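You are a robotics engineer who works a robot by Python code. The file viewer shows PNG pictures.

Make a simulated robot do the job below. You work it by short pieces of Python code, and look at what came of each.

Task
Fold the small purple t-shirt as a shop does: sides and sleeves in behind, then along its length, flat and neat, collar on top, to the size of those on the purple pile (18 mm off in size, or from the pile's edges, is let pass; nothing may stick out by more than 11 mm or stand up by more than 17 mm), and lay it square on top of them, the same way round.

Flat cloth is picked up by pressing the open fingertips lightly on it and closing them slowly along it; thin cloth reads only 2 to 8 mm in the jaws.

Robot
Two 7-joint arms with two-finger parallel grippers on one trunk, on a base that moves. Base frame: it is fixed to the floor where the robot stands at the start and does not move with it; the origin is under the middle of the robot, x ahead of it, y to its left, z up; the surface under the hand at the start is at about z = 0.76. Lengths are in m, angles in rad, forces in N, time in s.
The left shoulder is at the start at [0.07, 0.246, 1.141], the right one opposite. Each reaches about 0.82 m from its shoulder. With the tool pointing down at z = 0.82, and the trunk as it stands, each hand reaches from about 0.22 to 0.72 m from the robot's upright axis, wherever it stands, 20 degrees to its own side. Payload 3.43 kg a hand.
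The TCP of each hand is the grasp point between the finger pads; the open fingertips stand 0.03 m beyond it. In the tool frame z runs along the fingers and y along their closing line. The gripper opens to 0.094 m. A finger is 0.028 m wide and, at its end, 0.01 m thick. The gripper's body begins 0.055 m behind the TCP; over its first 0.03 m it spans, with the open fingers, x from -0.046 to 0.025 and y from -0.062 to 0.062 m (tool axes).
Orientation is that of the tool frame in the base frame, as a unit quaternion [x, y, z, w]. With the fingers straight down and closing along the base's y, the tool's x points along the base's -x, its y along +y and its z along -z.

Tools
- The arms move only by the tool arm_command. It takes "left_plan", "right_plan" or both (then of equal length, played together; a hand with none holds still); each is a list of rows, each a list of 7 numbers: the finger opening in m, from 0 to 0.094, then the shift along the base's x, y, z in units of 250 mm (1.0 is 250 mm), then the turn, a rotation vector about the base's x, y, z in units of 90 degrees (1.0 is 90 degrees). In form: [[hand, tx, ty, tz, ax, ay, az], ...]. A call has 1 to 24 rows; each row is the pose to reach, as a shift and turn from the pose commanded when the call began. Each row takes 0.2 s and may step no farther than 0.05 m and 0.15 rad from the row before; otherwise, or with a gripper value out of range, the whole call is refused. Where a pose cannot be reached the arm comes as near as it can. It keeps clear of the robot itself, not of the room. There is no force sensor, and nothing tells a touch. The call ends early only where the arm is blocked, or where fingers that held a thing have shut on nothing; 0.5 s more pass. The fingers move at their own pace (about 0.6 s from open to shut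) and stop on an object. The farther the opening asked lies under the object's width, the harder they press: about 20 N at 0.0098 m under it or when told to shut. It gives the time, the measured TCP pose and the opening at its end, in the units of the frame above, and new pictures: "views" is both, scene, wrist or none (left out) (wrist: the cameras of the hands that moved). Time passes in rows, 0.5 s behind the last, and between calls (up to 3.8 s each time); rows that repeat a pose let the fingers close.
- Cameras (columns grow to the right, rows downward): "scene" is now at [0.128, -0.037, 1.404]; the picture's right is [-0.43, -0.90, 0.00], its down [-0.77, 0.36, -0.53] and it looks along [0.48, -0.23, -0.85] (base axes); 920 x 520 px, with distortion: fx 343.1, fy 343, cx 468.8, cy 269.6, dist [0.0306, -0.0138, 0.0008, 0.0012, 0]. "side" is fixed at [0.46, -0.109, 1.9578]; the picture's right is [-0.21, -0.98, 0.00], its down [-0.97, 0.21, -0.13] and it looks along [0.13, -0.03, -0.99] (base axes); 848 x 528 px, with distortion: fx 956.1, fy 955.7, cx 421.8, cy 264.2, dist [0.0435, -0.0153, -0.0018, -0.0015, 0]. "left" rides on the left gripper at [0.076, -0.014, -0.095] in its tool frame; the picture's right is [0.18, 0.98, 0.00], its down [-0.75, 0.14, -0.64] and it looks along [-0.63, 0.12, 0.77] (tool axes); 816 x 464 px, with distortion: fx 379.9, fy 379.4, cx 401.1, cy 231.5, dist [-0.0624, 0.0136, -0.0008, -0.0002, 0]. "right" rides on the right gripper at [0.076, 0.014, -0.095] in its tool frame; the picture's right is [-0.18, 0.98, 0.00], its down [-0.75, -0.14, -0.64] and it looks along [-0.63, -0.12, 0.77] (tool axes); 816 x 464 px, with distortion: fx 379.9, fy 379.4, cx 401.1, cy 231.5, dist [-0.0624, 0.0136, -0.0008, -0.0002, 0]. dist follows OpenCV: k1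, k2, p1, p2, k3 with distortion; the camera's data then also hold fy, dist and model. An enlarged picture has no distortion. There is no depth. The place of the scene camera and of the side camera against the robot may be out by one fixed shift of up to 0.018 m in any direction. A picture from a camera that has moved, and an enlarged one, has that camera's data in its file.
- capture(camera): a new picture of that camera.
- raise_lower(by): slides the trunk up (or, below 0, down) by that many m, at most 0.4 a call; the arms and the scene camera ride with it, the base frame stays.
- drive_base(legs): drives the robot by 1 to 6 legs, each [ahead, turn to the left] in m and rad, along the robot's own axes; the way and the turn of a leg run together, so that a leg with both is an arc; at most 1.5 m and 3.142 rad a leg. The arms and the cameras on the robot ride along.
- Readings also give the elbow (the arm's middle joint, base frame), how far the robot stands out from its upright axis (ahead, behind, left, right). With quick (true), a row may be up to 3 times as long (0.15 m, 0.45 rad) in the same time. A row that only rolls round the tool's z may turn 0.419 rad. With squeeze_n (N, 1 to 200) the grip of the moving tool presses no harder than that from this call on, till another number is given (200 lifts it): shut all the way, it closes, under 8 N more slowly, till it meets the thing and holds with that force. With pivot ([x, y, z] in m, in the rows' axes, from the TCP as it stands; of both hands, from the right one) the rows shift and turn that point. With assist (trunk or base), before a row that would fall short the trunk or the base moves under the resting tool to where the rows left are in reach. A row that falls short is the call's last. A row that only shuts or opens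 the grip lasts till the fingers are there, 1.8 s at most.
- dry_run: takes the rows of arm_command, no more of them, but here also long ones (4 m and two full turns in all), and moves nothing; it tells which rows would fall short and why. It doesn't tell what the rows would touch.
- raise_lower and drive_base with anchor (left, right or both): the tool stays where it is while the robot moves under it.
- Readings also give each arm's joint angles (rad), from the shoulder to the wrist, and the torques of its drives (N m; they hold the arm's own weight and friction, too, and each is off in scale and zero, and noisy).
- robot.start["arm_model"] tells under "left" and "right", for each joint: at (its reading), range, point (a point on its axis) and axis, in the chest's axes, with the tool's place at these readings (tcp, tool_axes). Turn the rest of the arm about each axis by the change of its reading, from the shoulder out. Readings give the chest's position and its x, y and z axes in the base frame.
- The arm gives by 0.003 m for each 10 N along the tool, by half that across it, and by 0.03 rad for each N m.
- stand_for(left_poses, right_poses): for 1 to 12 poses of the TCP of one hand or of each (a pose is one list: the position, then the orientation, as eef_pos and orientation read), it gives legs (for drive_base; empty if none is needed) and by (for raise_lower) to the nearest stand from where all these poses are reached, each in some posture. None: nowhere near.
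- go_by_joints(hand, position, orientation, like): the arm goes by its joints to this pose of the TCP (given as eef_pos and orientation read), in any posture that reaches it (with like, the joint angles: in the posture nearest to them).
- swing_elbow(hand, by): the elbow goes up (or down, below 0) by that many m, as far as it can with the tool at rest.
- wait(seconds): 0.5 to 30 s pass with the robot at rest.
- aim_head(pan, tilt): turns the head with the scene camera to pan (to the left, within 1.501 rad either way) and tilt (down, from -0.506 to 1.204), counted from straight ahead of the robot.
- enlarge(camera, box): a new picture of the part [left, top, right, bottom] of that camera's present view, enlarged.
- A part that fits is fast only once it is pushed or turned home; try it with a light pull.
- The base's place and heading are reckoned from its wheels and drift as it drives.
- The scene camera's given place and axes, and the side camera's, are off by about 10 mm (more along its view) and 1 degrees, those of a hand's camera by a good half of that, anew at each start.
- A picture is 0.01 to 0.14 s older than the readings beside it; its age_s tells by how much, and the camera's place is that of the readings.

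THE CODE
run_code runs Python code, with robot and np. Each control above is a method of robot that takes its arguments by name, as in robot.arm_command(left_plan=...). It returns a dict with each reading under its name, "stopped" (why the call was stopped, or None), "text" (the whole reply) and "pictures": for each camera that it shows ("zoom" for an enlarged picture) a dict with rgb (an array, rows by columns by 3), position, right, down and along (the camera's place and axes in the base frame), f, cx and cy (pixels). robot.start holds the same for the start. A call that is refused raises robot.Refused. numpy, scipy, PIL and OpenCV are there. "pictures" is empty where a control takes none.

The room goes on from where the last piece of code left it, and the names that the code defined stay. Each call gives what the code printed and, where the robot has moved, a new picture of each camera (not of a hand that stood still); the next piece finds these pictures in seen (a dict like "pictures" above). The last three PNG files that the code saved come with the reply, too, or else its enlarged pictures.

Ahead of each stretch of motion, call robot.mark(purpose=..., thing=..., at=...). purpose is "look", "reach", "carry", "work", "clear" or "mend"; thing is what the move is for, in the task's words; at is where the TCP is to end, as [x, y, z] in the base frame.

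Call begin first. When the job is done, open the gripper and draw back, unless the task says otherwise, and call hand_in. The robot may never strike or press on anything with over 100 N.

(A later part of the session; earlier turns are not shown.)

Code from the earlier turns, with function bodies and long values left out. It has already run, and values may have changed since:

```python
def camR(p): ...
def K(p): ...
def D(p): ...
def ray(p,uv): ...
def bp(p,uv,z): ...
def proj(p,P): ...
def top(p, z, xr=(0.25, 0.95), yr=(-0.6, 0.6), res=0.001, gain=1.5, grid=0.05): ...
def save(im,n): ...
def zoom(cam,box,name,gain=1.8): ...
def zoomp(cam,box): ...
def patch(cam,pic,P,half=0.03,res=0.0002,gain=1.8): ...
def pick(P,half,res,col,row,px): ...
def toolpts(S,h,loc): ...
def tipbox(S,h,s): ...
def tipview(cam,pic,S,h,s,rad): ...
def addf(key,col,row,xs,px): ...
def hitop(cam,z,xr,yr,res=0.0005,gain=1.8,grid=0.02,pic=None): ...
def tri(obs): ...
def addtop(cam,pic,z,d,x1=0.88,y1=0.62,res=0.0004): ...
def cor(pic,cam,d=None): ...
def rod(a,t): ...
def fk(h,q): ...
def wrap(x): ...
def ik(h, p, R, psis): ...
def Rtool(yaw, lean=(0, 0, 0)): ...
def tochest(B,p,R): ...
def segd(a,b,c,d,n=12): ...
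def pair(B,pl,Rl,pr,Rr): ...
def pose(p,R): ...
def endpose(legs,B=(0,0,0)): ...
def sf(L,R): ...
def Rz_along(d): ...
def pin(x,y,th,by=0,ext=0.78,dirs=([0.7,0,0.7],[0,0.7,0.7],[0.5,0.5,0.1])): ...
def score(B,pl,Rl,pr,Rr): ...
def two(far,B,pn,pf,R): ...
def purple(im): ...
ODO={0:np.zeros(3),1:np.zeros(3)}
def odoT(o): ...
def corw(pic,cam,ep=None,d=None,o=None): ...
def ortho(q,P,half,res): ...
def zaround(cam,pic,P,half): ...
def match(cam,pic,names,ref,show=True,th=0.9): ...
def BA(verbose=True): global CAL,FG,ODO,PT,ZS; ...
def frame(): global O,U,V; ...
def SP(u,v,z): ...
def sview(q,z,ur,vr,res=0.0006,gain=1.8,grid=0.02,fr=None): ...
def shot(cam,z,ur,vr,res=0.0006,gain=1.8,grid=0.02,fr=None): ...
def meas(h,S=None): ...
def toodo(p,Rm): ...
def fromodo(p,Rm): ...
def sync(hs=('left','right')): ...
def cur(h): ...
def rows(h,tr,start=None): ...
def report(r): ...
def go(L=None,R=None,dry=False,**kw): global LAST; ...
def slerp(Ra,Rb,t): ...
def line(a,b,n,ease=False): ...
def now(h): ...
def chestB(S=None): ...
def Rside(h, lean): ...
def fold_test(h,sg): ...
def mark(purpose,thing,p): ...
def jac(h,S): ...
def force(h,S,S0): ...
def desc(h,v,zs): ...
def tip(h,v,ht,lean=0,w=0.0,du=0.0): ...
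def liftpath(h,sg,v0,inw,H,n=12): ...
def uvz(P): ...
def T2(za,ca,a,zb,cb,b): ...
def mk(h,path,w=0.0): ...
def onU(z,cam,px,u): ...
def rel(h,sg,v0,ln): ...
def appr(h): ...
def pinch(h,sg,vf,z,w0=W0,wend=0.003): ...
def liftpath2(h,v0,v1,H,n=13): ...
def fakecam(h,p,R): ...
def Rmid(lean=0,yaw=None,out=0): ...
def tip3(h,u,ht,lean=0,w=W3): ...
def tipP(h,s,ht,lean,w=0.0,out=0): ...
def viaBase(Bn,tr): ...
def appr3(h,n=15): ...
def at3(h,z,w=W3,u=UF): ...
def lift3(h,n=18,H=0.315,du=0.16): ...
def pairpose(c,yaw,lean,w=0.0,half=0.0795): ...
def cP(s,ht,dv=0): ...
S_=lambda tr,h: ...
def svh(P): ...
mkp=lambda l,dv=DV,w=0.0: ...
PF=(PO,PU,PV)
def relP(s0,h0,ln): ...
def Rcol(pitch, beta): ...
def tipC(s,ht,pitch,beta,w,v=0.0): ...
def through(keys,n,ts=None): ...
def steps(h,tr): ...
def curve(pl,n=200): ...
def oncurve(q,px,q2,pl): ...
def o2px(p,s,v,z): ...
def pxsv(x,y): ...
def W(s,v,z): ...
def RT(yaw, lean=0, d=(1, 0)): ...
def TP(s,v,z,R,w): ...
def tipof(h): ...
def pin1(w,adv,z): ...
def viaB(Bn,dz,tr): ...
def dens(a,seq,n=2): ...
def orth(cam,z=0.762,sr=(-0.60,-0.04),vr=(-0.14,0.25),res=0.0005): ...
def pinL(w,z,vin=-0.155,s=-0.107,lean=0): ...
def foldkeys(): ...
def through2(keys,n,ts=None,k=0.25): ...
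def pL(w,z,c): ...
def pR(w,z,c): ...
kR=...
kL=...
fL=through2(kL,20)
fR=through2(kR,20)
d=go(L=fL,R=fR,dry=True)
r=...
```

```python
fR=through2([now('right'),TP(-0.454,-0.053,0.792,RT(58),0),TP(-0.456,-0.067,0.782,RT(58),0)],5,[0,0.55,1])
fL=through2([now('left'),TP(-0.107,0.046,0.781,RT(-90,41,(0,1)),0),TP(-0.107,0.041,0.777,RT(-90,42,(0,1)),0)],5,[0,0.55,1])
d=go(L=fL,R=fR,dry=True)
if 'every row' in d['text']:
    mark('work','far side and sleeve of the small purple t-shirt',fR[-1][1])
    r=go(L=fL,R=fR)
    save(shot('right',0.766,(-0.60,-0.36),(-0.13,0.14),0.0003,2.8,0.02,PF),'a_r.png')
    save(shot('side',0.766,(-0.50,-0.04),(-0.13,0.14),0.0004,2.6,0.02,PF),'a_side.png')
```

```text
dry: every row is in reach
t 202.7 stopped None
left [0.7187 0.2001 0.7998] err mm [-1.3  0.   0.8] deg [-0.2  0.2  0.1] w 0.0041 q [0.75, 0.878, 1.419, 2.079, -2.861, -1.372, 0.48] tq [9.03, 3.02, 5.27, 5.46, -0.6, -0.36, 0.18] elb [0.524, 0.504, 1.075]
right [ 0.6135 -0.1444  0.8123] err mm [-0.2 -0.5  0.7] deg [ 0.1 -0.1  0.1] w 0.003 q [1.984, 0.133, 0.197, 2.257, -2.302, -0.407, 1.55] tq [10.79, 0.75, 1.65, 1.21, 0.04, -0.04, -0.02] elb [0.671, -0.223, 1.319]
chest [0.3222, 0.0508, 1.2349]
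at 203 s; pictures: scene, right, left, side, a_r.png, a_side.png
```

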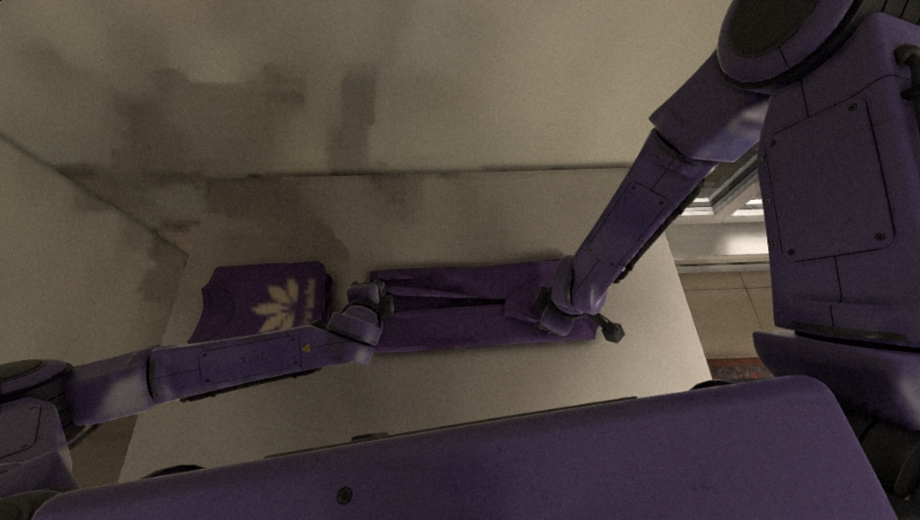

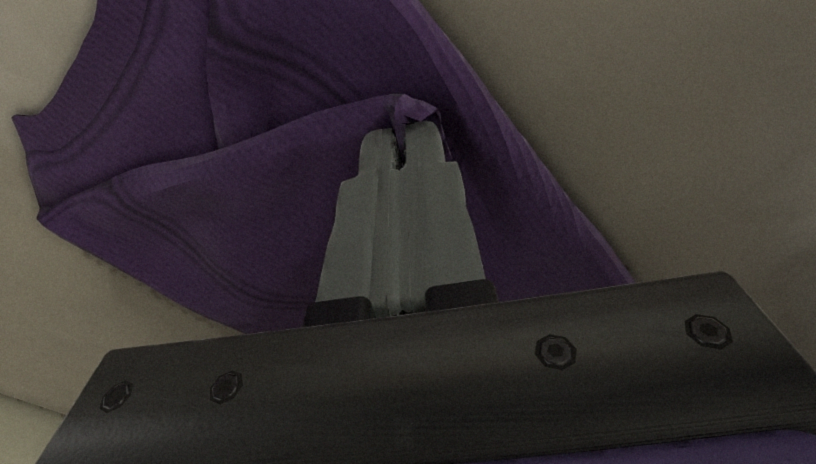

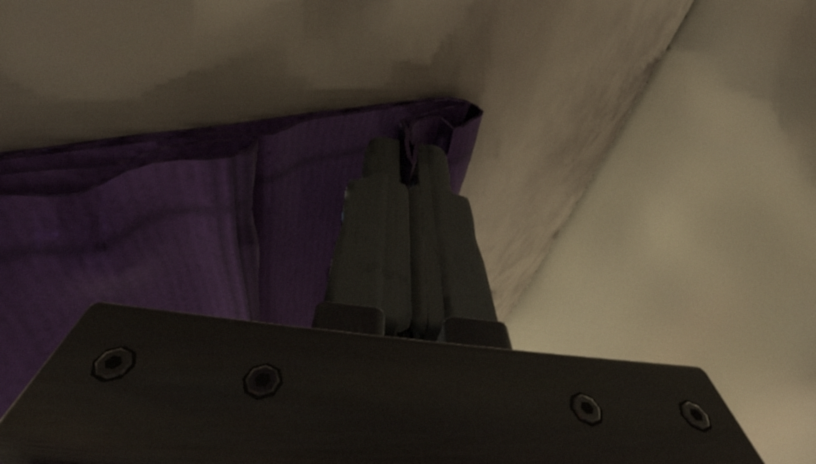

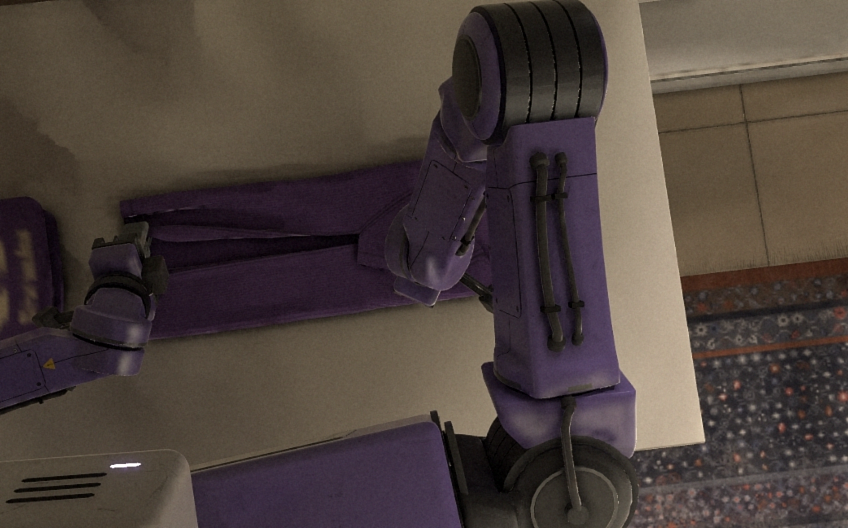

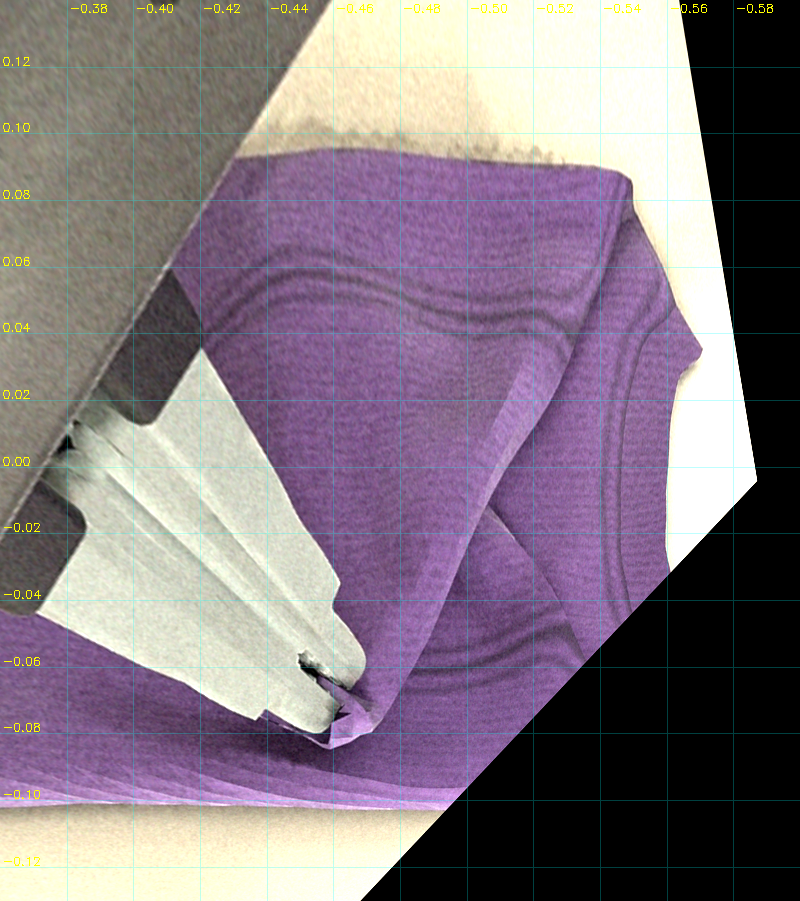

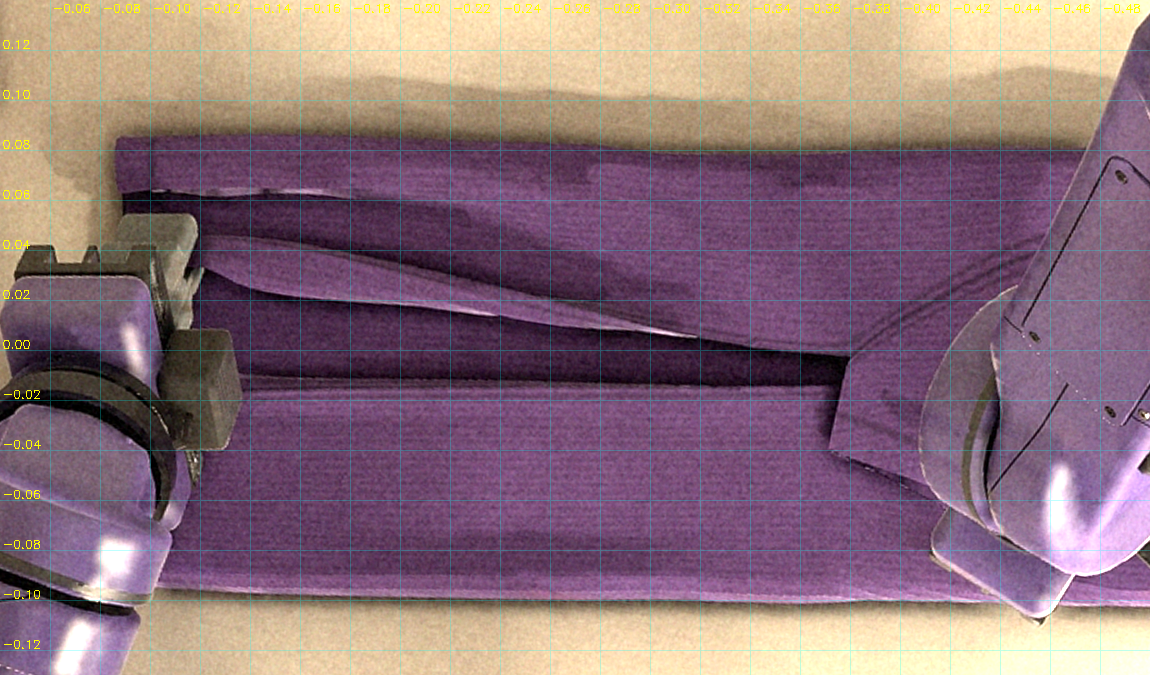

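```python
_=zoom('left',[340,60,500,170],'a_l.png',3.2)
```

```text
at 203 s; pictures: a_l.png
```

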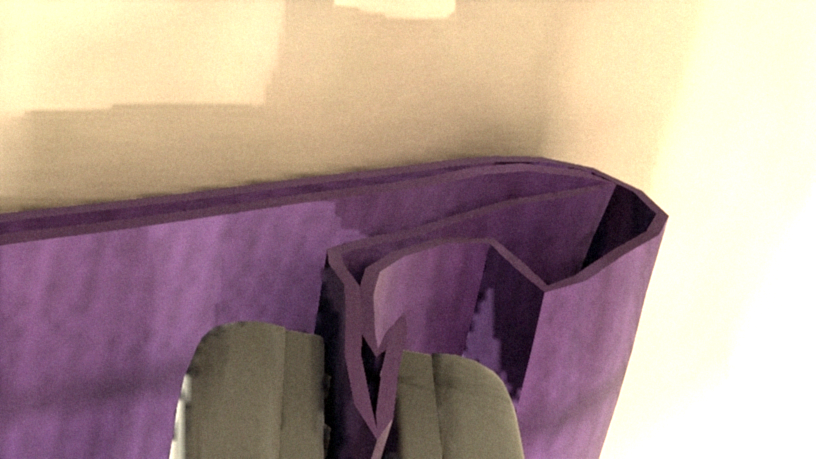

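```python
def RLf(a): return RT(-90,a,(0,1))
tl=[TP(-0.107,0.040,0.776,RLf(42),0.0),TP(-0.107,0.040,0.778,RLf(42),0.016),TP(-0.107,0.040,0.781,RLf(42),0.028),TP(-0.107,0.036,0.782,RLf(41),0.032),
    TP(-0.107,0.025,0.783,RLf(38),0.032),TP(-0.107,0.011,0.786,RLf(34),0.032),TP(-0.107,-0.002,0.795,RLf(29),0.032),TP(-0.107,-0.012,0.812,RLf(23),0.034),TP(-0.107,-0.019,0.835,RLf(17),0.037),TP(-0.107,-0.023,0.86,RLf(11),0.04),TP(-0.107,-0.025,0.88,RLf(6),0.042)]
Rr=RT(58)
tr=[TP(-0.456,-0.065,0.779,Rr,0),TP(-0.456,-0.065,0.779,Rr,0.014),TP(-0.456,-0.066,0.780,Rr,0.026),TP(-0.456,-0.066,0.783,Rr,0.036),TP(-0.456,-0.066,0.792,Rr,0.04),TP(-0.456,-0.065,0.806,RT(60),0.04),
    TP(-0.455,-0.06,0.824,RT(63),0.04),TP(-0.452,-0.048,0.843,RT(67),0.04),TP(-0.448,-0.03,0.86,RT(71),0.04),TP(-0.443,-0.008,0.873,RT(75),0.042),TP(-0.44,0.01,0.88,RT(78),0.042)]
print(steps('left',tl),steps('right',tr));d=go(L=tl,R=tr,dry=True)
if 'every row' in d['text']:
    mark('clear','far side and sleeve of the small purple t-shirt',tr[-1][1])
    r=go(L=tl,R=tr)
    save(shot('scene',0.766,(-0.62,-0.02),(-0.16,0.2),0.0005,2.2,0.02,PF),'a_scene.png')
```

```text
(np.float64(0.026), np.float64(0.105)) (np.float64(0.026), np.float64(0.07))
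dry: every row is in reach
t 205.5 stopped None
left [0.6692 0.2028 0.9102] err mm [-1.6  0.2  0.8] deg [-0.   0.   0.1] w 0.0402 q [1.077, 0.963, 1.585, 2.306, -1.613, -1.737, 0.274] tq [10.35, 2.42, 6.37, 3.52, -0.09, -0.16, 0.27] elb [0.553, 0.521, 1.141]
right [ 0.6908 -0.1322  0.9104] err mm [-0.6 -0.3  0.8] deg [ 0.3 -0.2  0. ] w 0.0405 q [2.414, -0.288, 0.087, 2.227, -2.391, 0.251, 1.239] tq [10.91, 2.53, -1.16, -2.1, 0.09, -0.01, -0.02] elb [0.601, -0.107, 1.418]
chest [0.3223, 0.0509, 1.2352]
at 206 s; pictures: scene, right, left, side, a_scene.png
```

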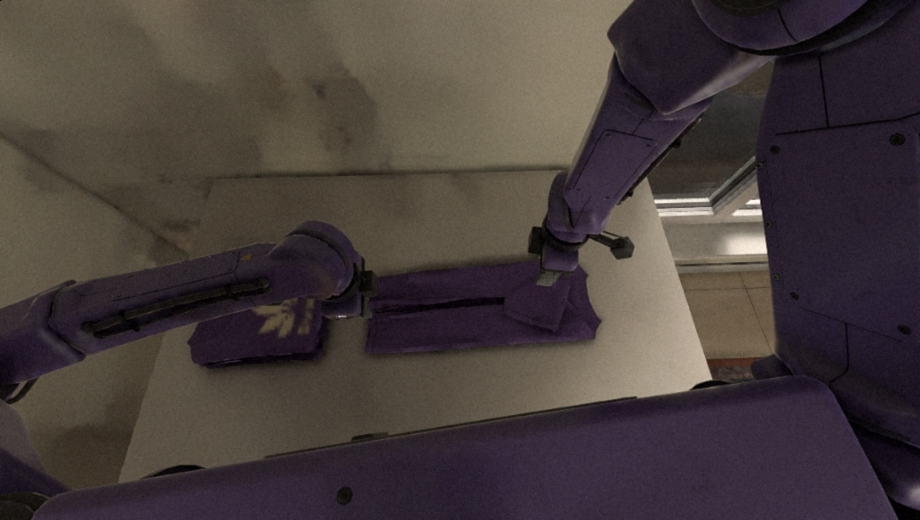

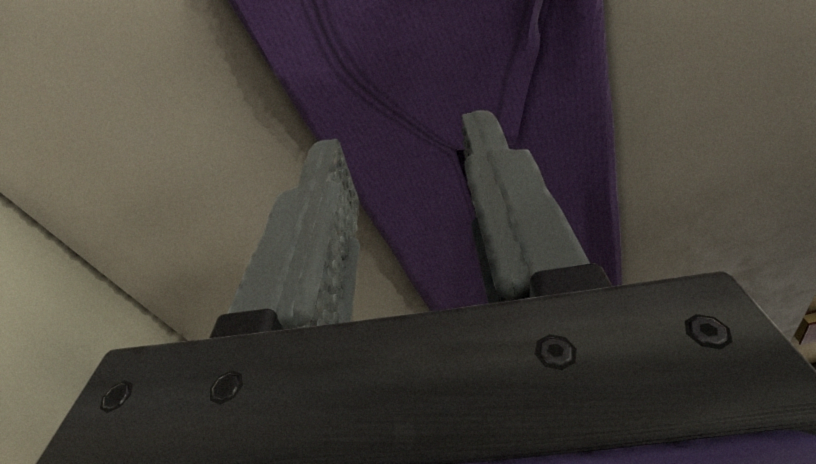

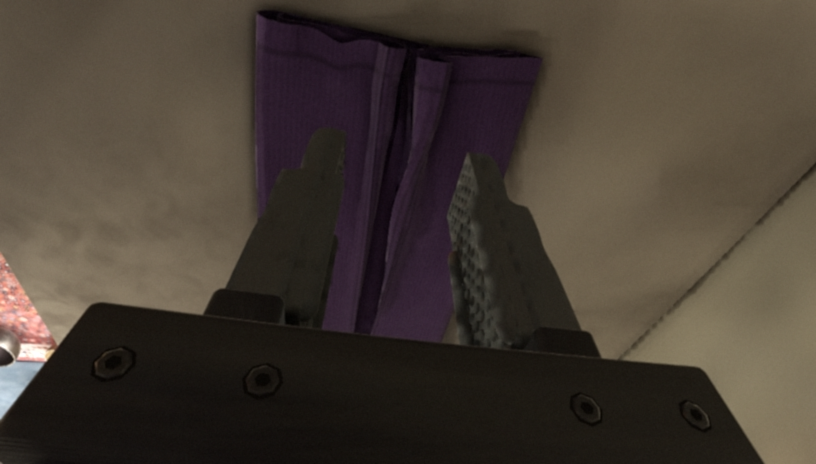

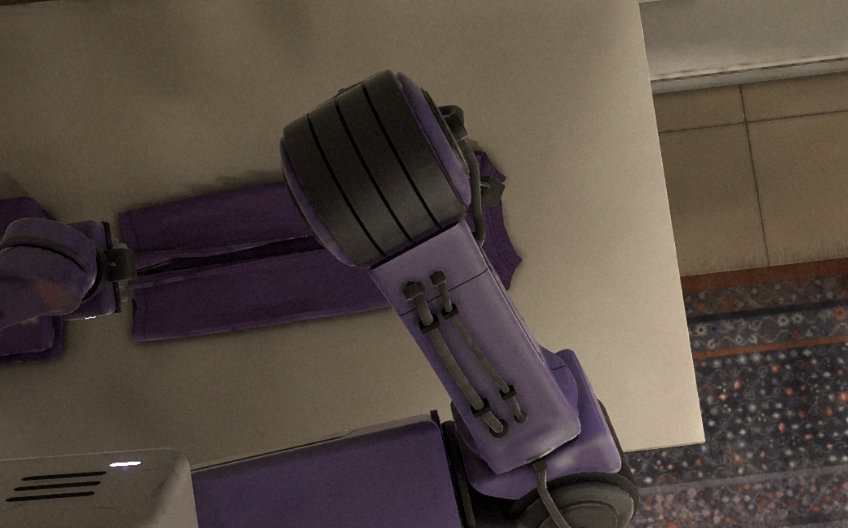

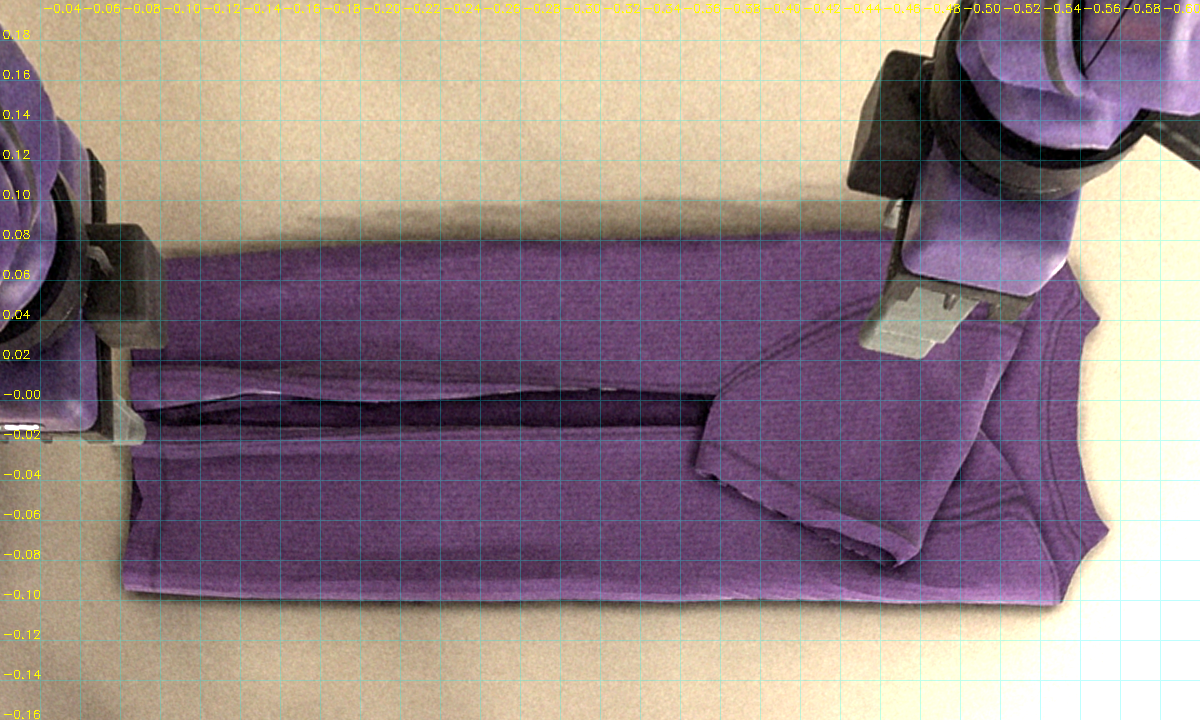

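```python
_=zoom('left',[245,0,405,100],'a_l.png',3.2)
_=zoom('left',[390,20,550,120],'a_l2.png',3.2)
save(shot('side',0.766,(-0.36,-0.04),(-0.13,0.11),0.0003,2.6,0.02,PF),'a_side.png')
```

```text
at 206 s; pictures: a_l.png, a_l2.png, a_side.png
```

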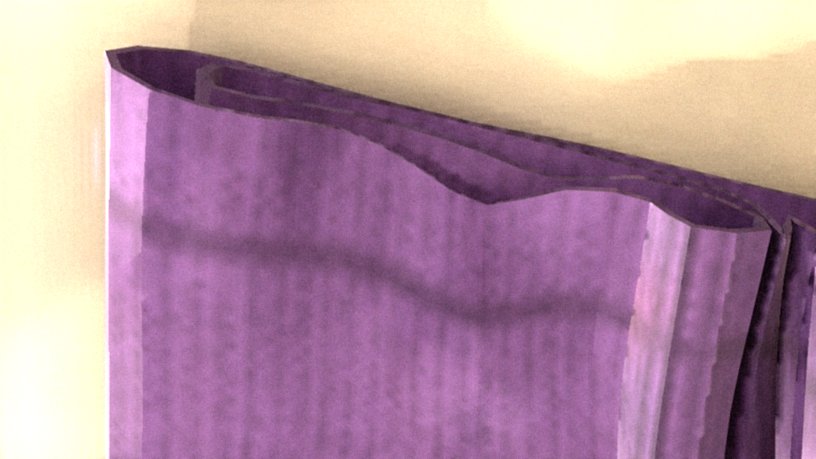

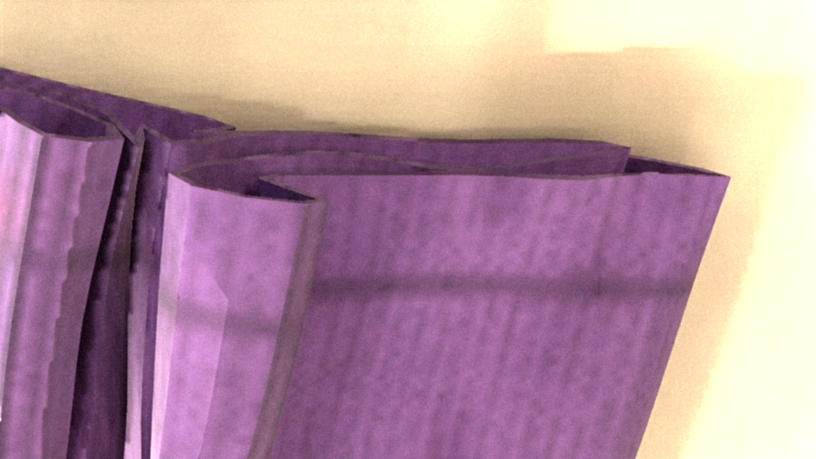

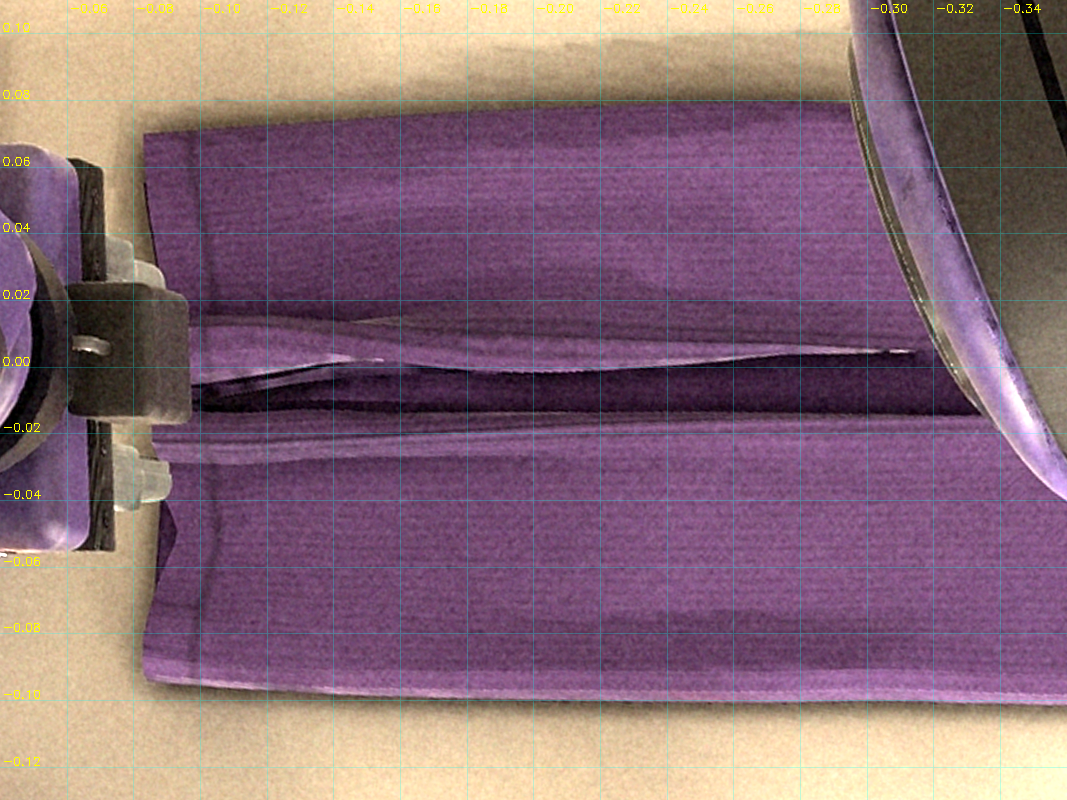

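```python
q7=0.7071
def cg(h,s,v,z,yaw,lin=0,ls=0,w=0.0):
    # lin: fingers lean inward (deg); ls: fingers lean towards +s
    d=np.array([ls,lin*(1 if h=='left' else -1)],float);a=np.hypot(*d)
    return TP(s,v,z,RT(yaw,a,d if a>0 else (1,0)),w)
def seqs():
    L=[cg('left',-0.09,-0.11,0.86,10,10,0,0.04),cg('left',-0.103,-0.075,0.80,45,8,-6,0.04),cg('left',-0.103,-0.075,0.762,45,6,-6),cg('left',-0.06,-0.075,0.85,45,15,0),cg('left',0.08,-0.072,0.885,45,15,5),cg('left',0.2,-0.07,0.826,45,12,0),cg('left',0.19,-0.09,0.90,35,15,10,0.04),
       cg('left',0.0,-0.09,0.90,-10,12,5,0.04),cg('left',-0.195,-0.072,0.80,-45,6,6,0.04),cg('left',-0.195,-0.072,0.762,-45,6,6),cg('left',-0.12,-0.072,0.92,-25,15,10),cg('left',0.0,-0.072,1.02,0,20,5),cg('left',0.11,-0.072,0.94,25,18,0),cg('left',0.205,-0.072,0.845,45,15,-8),cg('left',0.23,-0.1,0.89,45,15,0,0.04)]
    R=[cg('right',-0.14,0.07,0.87,130,10,0,0.04),cg('right',-0.103,0.052,0.80,135,8,-6,0.04),cg('right',-0.103,0.052,0.762,135,6,-6),cg('right',-0.06,0.065,0.85,135,15,0),cg('right',0.08,0.07,0.885,135,15,5),cg('right',0.2,0.072,0.826,135,12,0),cg('right',0.19,0.09,0.90,145,15,10,0.04),
       cg('right',0.0,0.09,0.90,190,12,5,0.04),cg('right',-0.195,0.072,0.80,225,6,6,0.04),cg('right',-0.195,0.072,0.762,225,6,6),cg('right',-0.12,0.072,0.92,205,15,10),cg('right',0.0,0.072,1.02,180,20,5),cg('right',0.11,0.072,0.94,155,18,0),cg('right',0.205,0.072,0.845,135,15,-8),cg('right',0.23,0.1,0.89,135,15,0,0.04)]
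    return L,R
SL,SR=seqs();B=chestB();print(B)
for hd,dz in[(55,0),(55,-0.09),(50,-0.09),(58,-0.06)]:
    print(hd,dz);go(L=viaB((B[0],B[1],hd),dz,SL),R=viaB((B[0],B[1],hd),dz,SR),dry=True)
```

```text
(np.float64(0.3205860564134281), np.float64(0.05154296452035546), np.float64(0.6186744582309716), np.float64(1.2352))
55 0
dry: left hand would fall short: row 9, 10 (row 9: the arm would meet the robot's body; short by 0.015 m and 0.035 rad; another posture of the arm reaches the last pose; with assist the robot looks for a place from which the rows are in reach)
right hand would fall short: row 14, 15 (row 14: the arm is stretched; short by 0.032 m and 0.087 rad; no clear posture reaches the last pose from here; it does with the base 0.1 m ahead and 0.0 to the left; it does with the tool turned by [-0.122, -0.506, -0.105] rad about the base axes; with assist the robot looks for a place from which the rows are in reach)
55 -0.09
dry: left hand would fall short: row 10 (row 10: the arm would meet the robot's body; short by 0.039 m and 0.0 rad; another posture of the arm reaches the last pose; with assist the robot looks for a place from which the rows are in reach)
right hand would fall short: row 14, 15 (row 14: joint 5 at its end (1 is at the shoulder); short by 0.013 m and 0.035 rad; no clear posture reaches the last pose from here; it does with the base 0.1 m ahead and 0.0 to the left; it does with the tool turned by [-0.122, -0.506, -0.105] rad about the base axes; with assist the robot looks for a place from which the rows are in reach)
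50 -0.09
dry: right hand would fall short: row 12, 13, 14, 15 (row 12: the arm would meet the robot's body; short by 0.007 m and 0.017 rad; no clear posture reaches the last pose from here; it does with the base 0.1 m ahead and 0.0 to the left; it does with the tool turned by [-0.07, -0.506, -0.105] rad about the base axes; with assist the robot looks for a place from which the rows are in reach)
58 -0.06
dry: left hand would fall short: row 9, 10 (row 9: the arm would meet the robot's body; short by 0.021 m and 0.052 rad; another posture of the arm reaches the last pose; with assist the robot looks for a place from which the rows are in reach)
right hand would fall short: row 14, 15 (row 14: joint 5 at its end (1 is at the shoulder); short by 0.004 m and 0.017 rad; the last pose is in reach with the trunk moved by -0.05 m; with assist the robot looks for a place from which the rows are in reach)
at 206 s; pictures: scene, side
```

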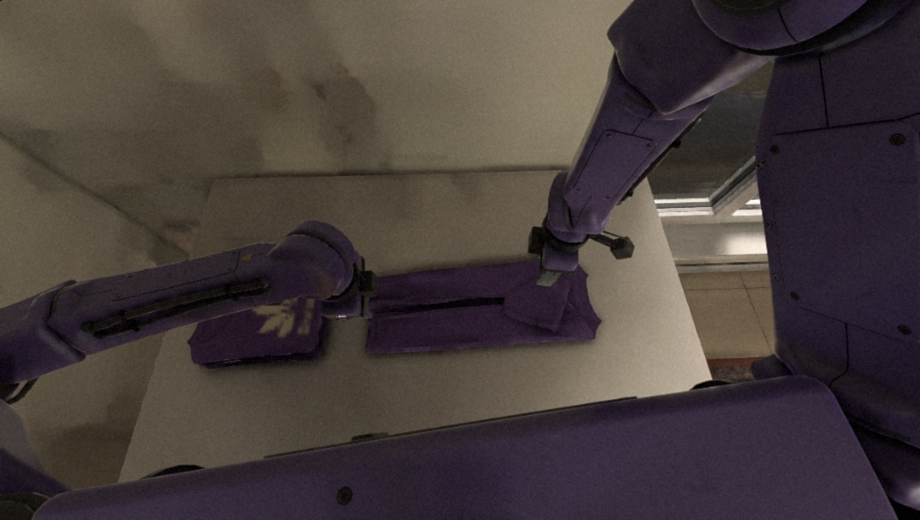

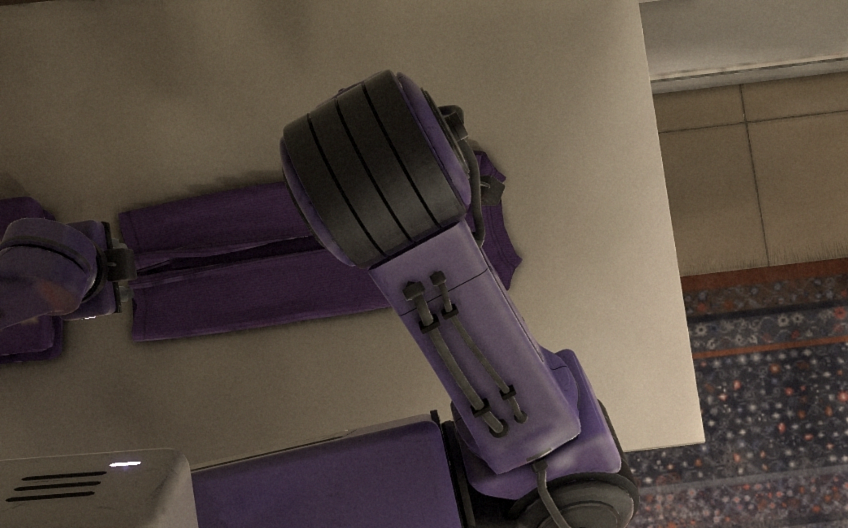

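```python
def seqs2():
    L=[cg('left',-0.103,-0.075,0.82,45,8,-6,0.04),cg('left',-0.103,-0.075,0.762,45,6,-6),cg('left',-0.06,-0.075,0.85,45,15,0),cg('left',0.08,-0.072,0.885,45,15,5),cg('left',0.2,-0.07,0.826,45,15,5),cg('left',0.19,-0.09,0.90,35,15,10,0.04),
       cg('left',0.0,-0.09,0.90,-10,12,5,0.04),cg('left',-0.195,-0.072,0.80,-45,6,6,0.04),cg('left',-0.195,-0.072,0.762,-45,6,6),cg('left',-0.12,-0.072,0.92,-25,15,10),cg('left',0.0,-0.072,1.02,0,20,5),cg('left',0.11,-0.072,0.94,25,20,0),cg('left',0.205,-0.072,0.845,45,20,-8),cg('left',0.23,-0.1,0.89,45,15,0,0.04)]
    R=[cg('right',-0.103,0.052,0.82,135,8,-6,0.04),cg('right',-0.103,0.052,0.762,135,6,-6),cg('right',-0.06,0.065,0.85,135,12,0),cg('right',0.08,0.07,0.885,135,10,5),cg('right',0.2,0.072,0.826,135,5,8),cg('right',0.19,0.09,0.90,145,8,15,0.04),
       cg('right',0.0,0.09,0.90,190,12,5,0.04),cg('right',-0.195,0.072,0.80,225,6,6,0.04),cg('right',-0.195,0.072,0.762,225,6,6),cg('right',-0.12,0.072,0.92,205,15,10),cg('right',0.0,0.072,1.02,180,15,5),cg('right',0.11,0.072,0.94,155,10,0),cg('right',0.205,0.072,0.845,135,4,0),cg('right',0.225,0.085,0.89,135,2,4,0.04)]
    return L,R
SL,SR=seqs2();Bn=(B[0],B[1],53,1.15)
for h,S in(('left',SL),('right',SR)):
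    print(h)
    for w,p,R in S:
        sol=[x for x in ik(h,*tochest(Bn,p,R),np.radians(np.arange(-40,131,10))) if x['sg']<0 and x['mg']>0.03]
        ps=[int(round(np.degrees(x['psi']))) for x in sol]
        pick_=[x for x in sol if abs(np.degrees(x['psi'])-(70 if h=='left' else 40))<1]
        print(svh(p)[0],(min(ps),max(ps)) if ps else None,[ (x['q'].round(2).tolist(),x['E'].round(2).tolist(),round(x['d'],3)) for x in pick_])
```

```text
left
[-0.0999 -0.0791  0.0292] (40, 130) [([1.7, -0.08, 1.18, 1.77, -1.24, -1.15, 1.95], [0.35, 0.2, 0.02], np.float64(0.443))]
[-0.0999 -0.0781 -0.0287] (50, 130) [([1.6, -0.15, 1.08, 1.66, -1.3, -1.08, 1.9], [0.35, 0.18, -0.01], np.float64(0.468))]
[-0.06   -0.0827  0.0586] (20, 130) [([1.76, 0.05, 1.21, 1.91, -1.4, -1.18, 2.05], [0.36, 0.23, 0.04], np.float64(0.412))]
[ 0.0774 -0.0797  0.0935] (10, 130) [([1.81, 0.29, 1.21, 1.81, -1.3, -1.24, 1.7], [0.35, 0.3, 0.05], np.float64(0.433))]
[ 0.1974 -0.0777  0.0345] (0, 130) [([1.67, 0.35, 1.14, 1.51, -1.29, -1.1, 1.29], [0.35, 0.32, 0.01], np.float64(0.497))]
[ 0.1849 -0.0976  0.1081] (0, 130) [([1.82, 0.44, 1.18, 1.72, -1.29, -1.25, 1.29], [0.34, 0.34, 0.05], np.float64(0.454))]
[-0.0026 -0.0961  0.1088] (10, 130) [([1.84, 0.18, 1.28, 1.93, -1.23, -1.37, 1.0], [0.35, 0.27, 0.06], np.float64(0.405))]
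[-0.1981 -0.0751  0.0093] (100, 130) []
[-0.1981 -0.0751 -0.0287] (100, 130) []
[-0.1251 -0.0796  0.1281] (30, 130) [([1.85, -0.16, 1.4, 1.9, -1.23, -1.56, 1.14], [0.34, 0.17, 0.07], np.float64(0.414))]
[-0.0025 -0.0821  0.2277] (0, 130) [([1.99, 0.27, 1.47, 1.95, -1.07, -1.45, 1.15], [0.33, 0.29, 0.11], np.float64(0.401))]
[ 0.11   -0.0821  0.1478] (0, 130) [([1.89, 0.42, 1.24, 1.82, -1.14, -1.16, 1.15], [0.33, 0.34, 0.07], np.float64(0.432))]
[ 0.209  -0.0821  0.0525] (-10, 130) [([1.68, 0.43, 1.14, 1.44, -0.95, -1.01, 0.94], [0.34, 0.34, 0.01], np.float64(0.509))]
[ 0.23   -0.1077  0.0986] (-10, 130) [([1.79, 0.49, 1.16, 1.54, -1.03, -1.19, 1.11], [0.33, 0.36, 0.04], np.float64(0.491))]
right
[-0.0999  0.0561  0.0292] (-20, 110) [([2.35, 0.67, 0.27, 2.11, -0.8, -0.9, -0.43], [0.25, -0.42, 0.14], np.float64(0.363))]
[-0.0999  0.0551 -0.0287] (-20, 110) [([2.14, 0.65, 0.32, 2.04, -1.02, -0.8, -0.32], [0.28, -0.41, 0.1], np.float64(0.38))]
[-0.06    0.0712  0.059 ] (-20, 110) [([2.4, 0.67, 0.29, 2.01, -0.59, -0.89, -0.63], [0.25, -0.42, 0.15], np.float64(0.388))]
[0.0774 0.0751 0.094 ] (-20, 130) [([2.18, 0.45, 0.55, 1.59, -0.4, -1.02, -0.61], [0.3, -0.36, 0.13], np.float64(0.481))]
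[0.1959 0.0746 0.0352] (-20, 130) [([1.81, 0.14, 0.67, 0.99, -0.4, -1.08, -0.62], [0.36, -0.27, 0.04], np.float64(0.578))]
[0.1824 0.0941 0.1083] (-20, 130) [([2.01, 0.29, 0.65, 1.2, -0.33, -1.0, -0.89], [0.34, -0.31, 0.09], np.float64(0.549))]
[-0.0026  0.0961  0.1088] (-20, 120) [([2.41, 0.62, 0.36, 1.84, -0.4, -0.99, -1.68], [0.25, -0.41, 0.16], np.float64(0.428))]
[-0.1981  0.0751  0.0093] (-40, 130) [([2.75, 0.91, -0.31, 2.38, -1.33, -0.57, -2.07], [0.16, -0.48, 0.14], np.float64(0.291))]
[-0.1981  0.0751 -0.0287] (-40, 130) [([2.55, 0.96, -0.22, 2.31, -1.52, -0.53, -1.94], [0.18, -0.49, 0.11], np.float64(0.309))]
[-0.1251  0.0796  0.1281] (-30, 90) []
[-0.0026  0.0797  0.2285] (-20, 120) [([2.67, 0.6, 0.37, 1.82, -0.1, -1.29, -1.44], [0.21, -0.4, 0.2], np.float64(0.432))]
[0.11   0.0771 0.1492] (-20, 130) [([2.17, 0.35, 0.63, 1.37, -0.22, -1.34, -0.88], [0.31, -0.33, 0.13], np.float64(0.523))]
[0.205  0.0741 0.0545] (-20, 130) [([1.73, 0.02, 0.7, 0.71, -0.28, -1.42, -0.54], [0.36, -0.23, 0.02], np.float64(0.606))]
[0.2229 0.086  0.0995] (-20, 130) [([1.79, 0.02, 0.71, 0.69, -0.28, -1.43, -0.55], [0.36, -0.23, 0.04], np.float64(0.608))]
at 206 s; pictures: none, as the robot has not moved
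```

```python
o_before=orth('scene',0.765,(-0.60,-0.04),(-0.14,0.14))
side_ref=orth('side',0.765,(-0.60,-0.04),(-0.14,0.14))
mark('reach','hem corners of the small purple t-shirt',W(-0.10,0.0,0.91))
r=robot.drive_base(legs=[[0.012,0.865]]);LAST=r;print(r['stopped'],r['robot x, y, heading'])
ODO[6]=ODO[5].copy();EP=6;sync();report(r)
o_after=orth('scene',0.765,(-0.60,-0.04),(-0.14,0.14));s_after=orth('side',0.765,(-0.60,-0.04),(-0.14,0.14))
save(np.vstack([np.dstack([o_before.mean(2),o_after.mean(2),o_after.mean(2)]),np.dstack([s_after.mean(2),o_after.mean(2),o_after.mean(2)])]).astype(np.uint8),'a_cmp.png')
```

```text
stopped in leg 1: the robot was blocked (the scanner: something stands in the base's way); the commanded pose is now the measured one [0.3333, 0.0564, 0.808]
t 213.1 stopped stopped in leg 1: the robot was blocked (the scanner: something stands in the base's way); the commanded pose is now the measured one
left [0.4677 0.4108 0.9103] err mm [0. 0. 0.] deg [0. 0. 0.] w 0.0402 q [1.08, 0.962, 1.585, 2.306, -1.609, -1.74, 0.278] tq [10.07, 2.85, 6.47, 3.8, -0.18, -0.09, 0.23] elb [0.159, 0.55, 1.14]
right [0.7214 0.1911 0.9103] err mm [0. 0. 0.] deg [0. 0. 0.] w 0.0405 q [2.409, -0.213, 0.112, 2.227, -2.702, 0.204, 1.536] tq [11.42, 2.32, -0.67, -1.92, 0.03, -0.08, -0.02] elb [0.658, 0.132, 1.42]
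chest [0.3323, 0.0552, 1.2346]
at 213 s; pictures: scene, right, left, side, a_cmp.png
```

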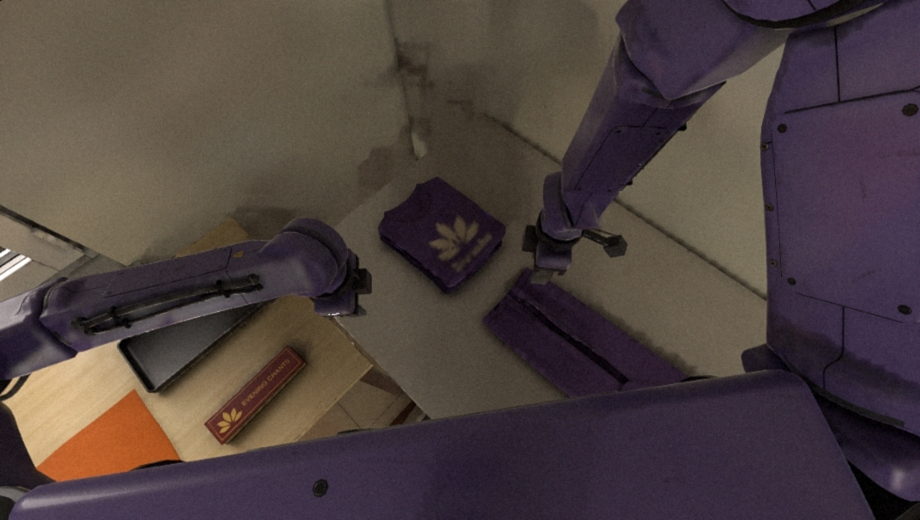

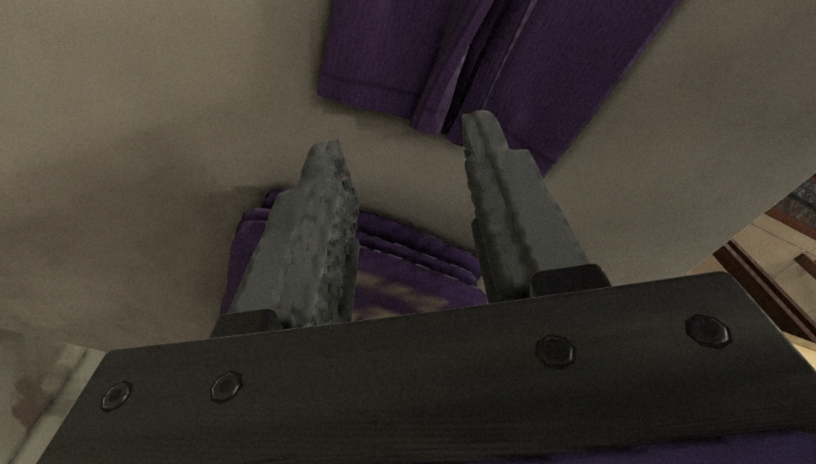

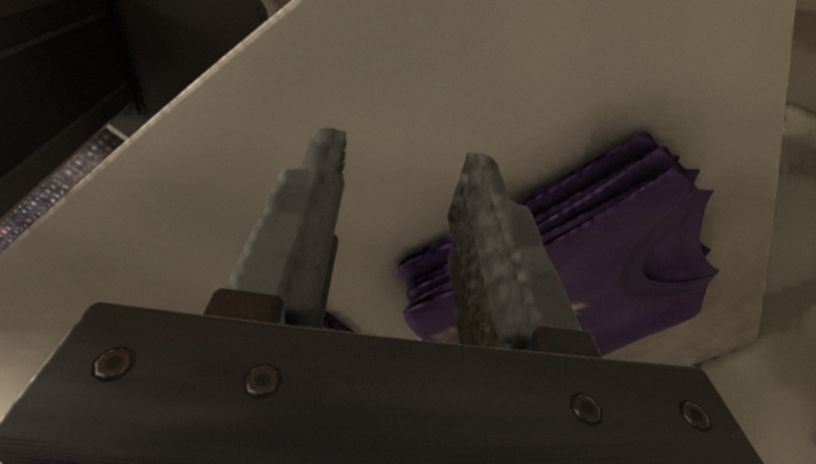

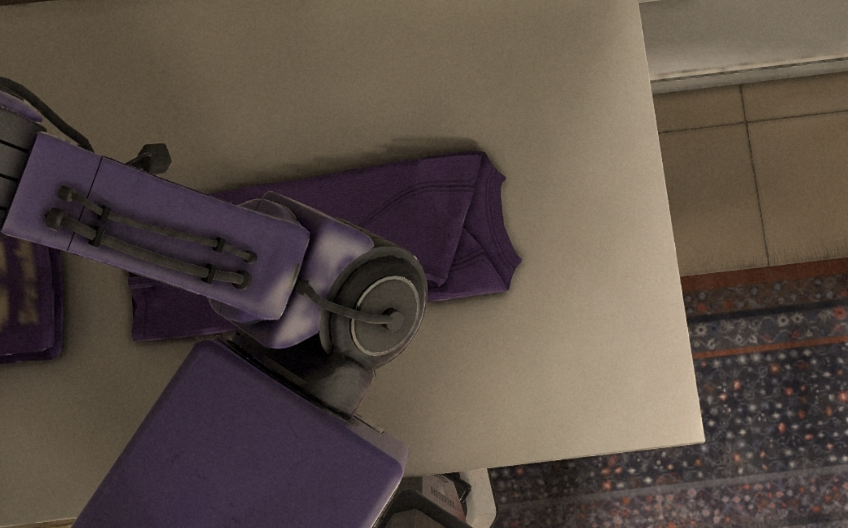

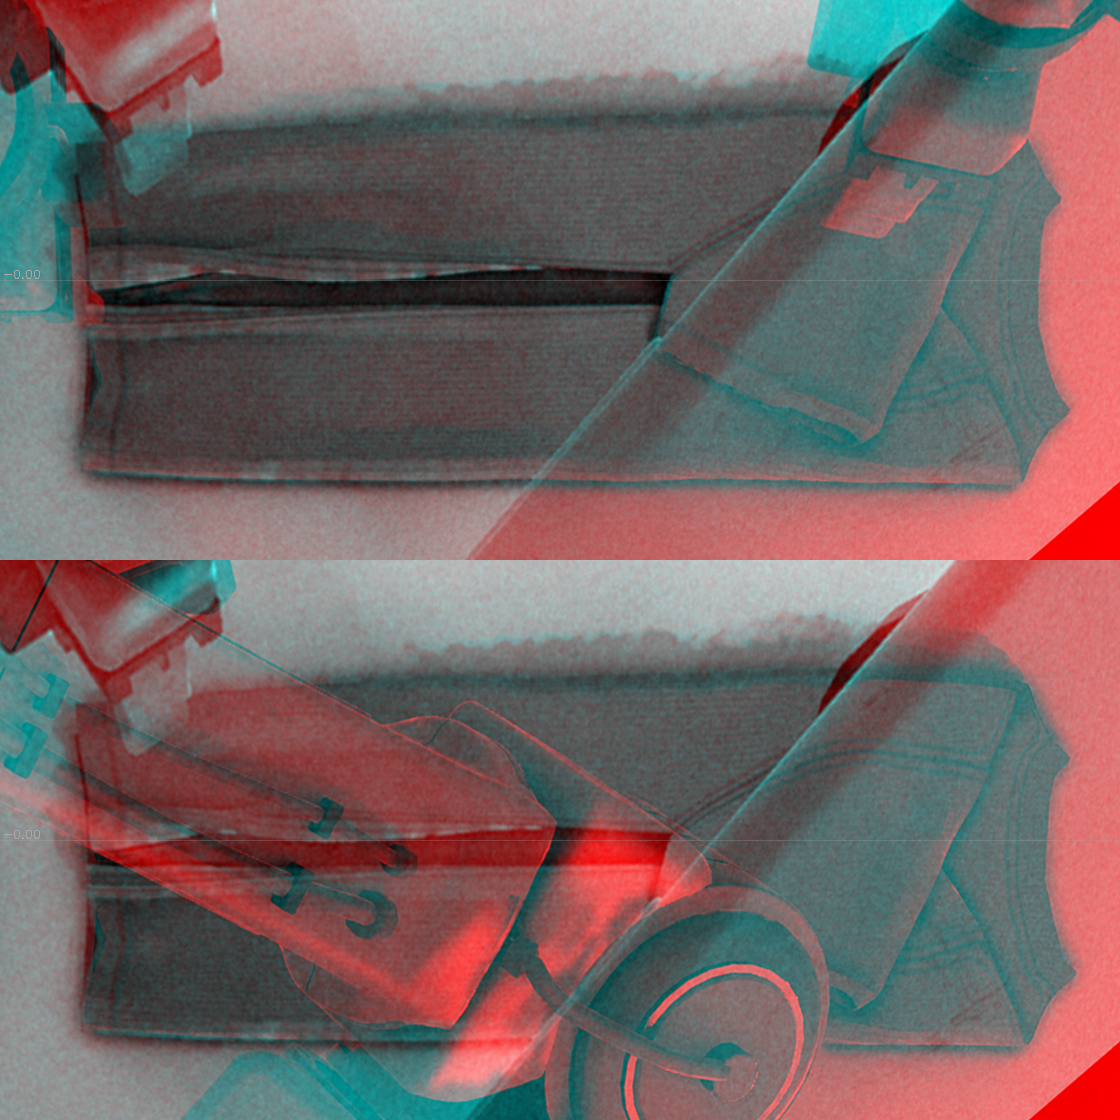

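```python
a=shot('scene',0.819,(-0.04,0.27),(-0.13,0.13),0.0004,2.6,0.02,PF);b=shot('left',0.819,(-0.04,0.27),(-0.13,0.13),0.0004,2.6,0.02,PF)
save(np.vstack([a,b]),'a_pile.png')
save(np.hstack([shot(c,0.764,(-0.16,-0.06),(-0.12,0.10),0.00025,2.8,0.02,PF) for c in('scene','right','side')]),'a_hem.png')
save(shot('side',0.766,(-0.60,-0.42),(-0.12,0.11),0.00025,2.8,0.02,PF),'a_col.png')
```

```text
at 213 s; pictures: a_pile.png, a_hem.png, a_col.png
```

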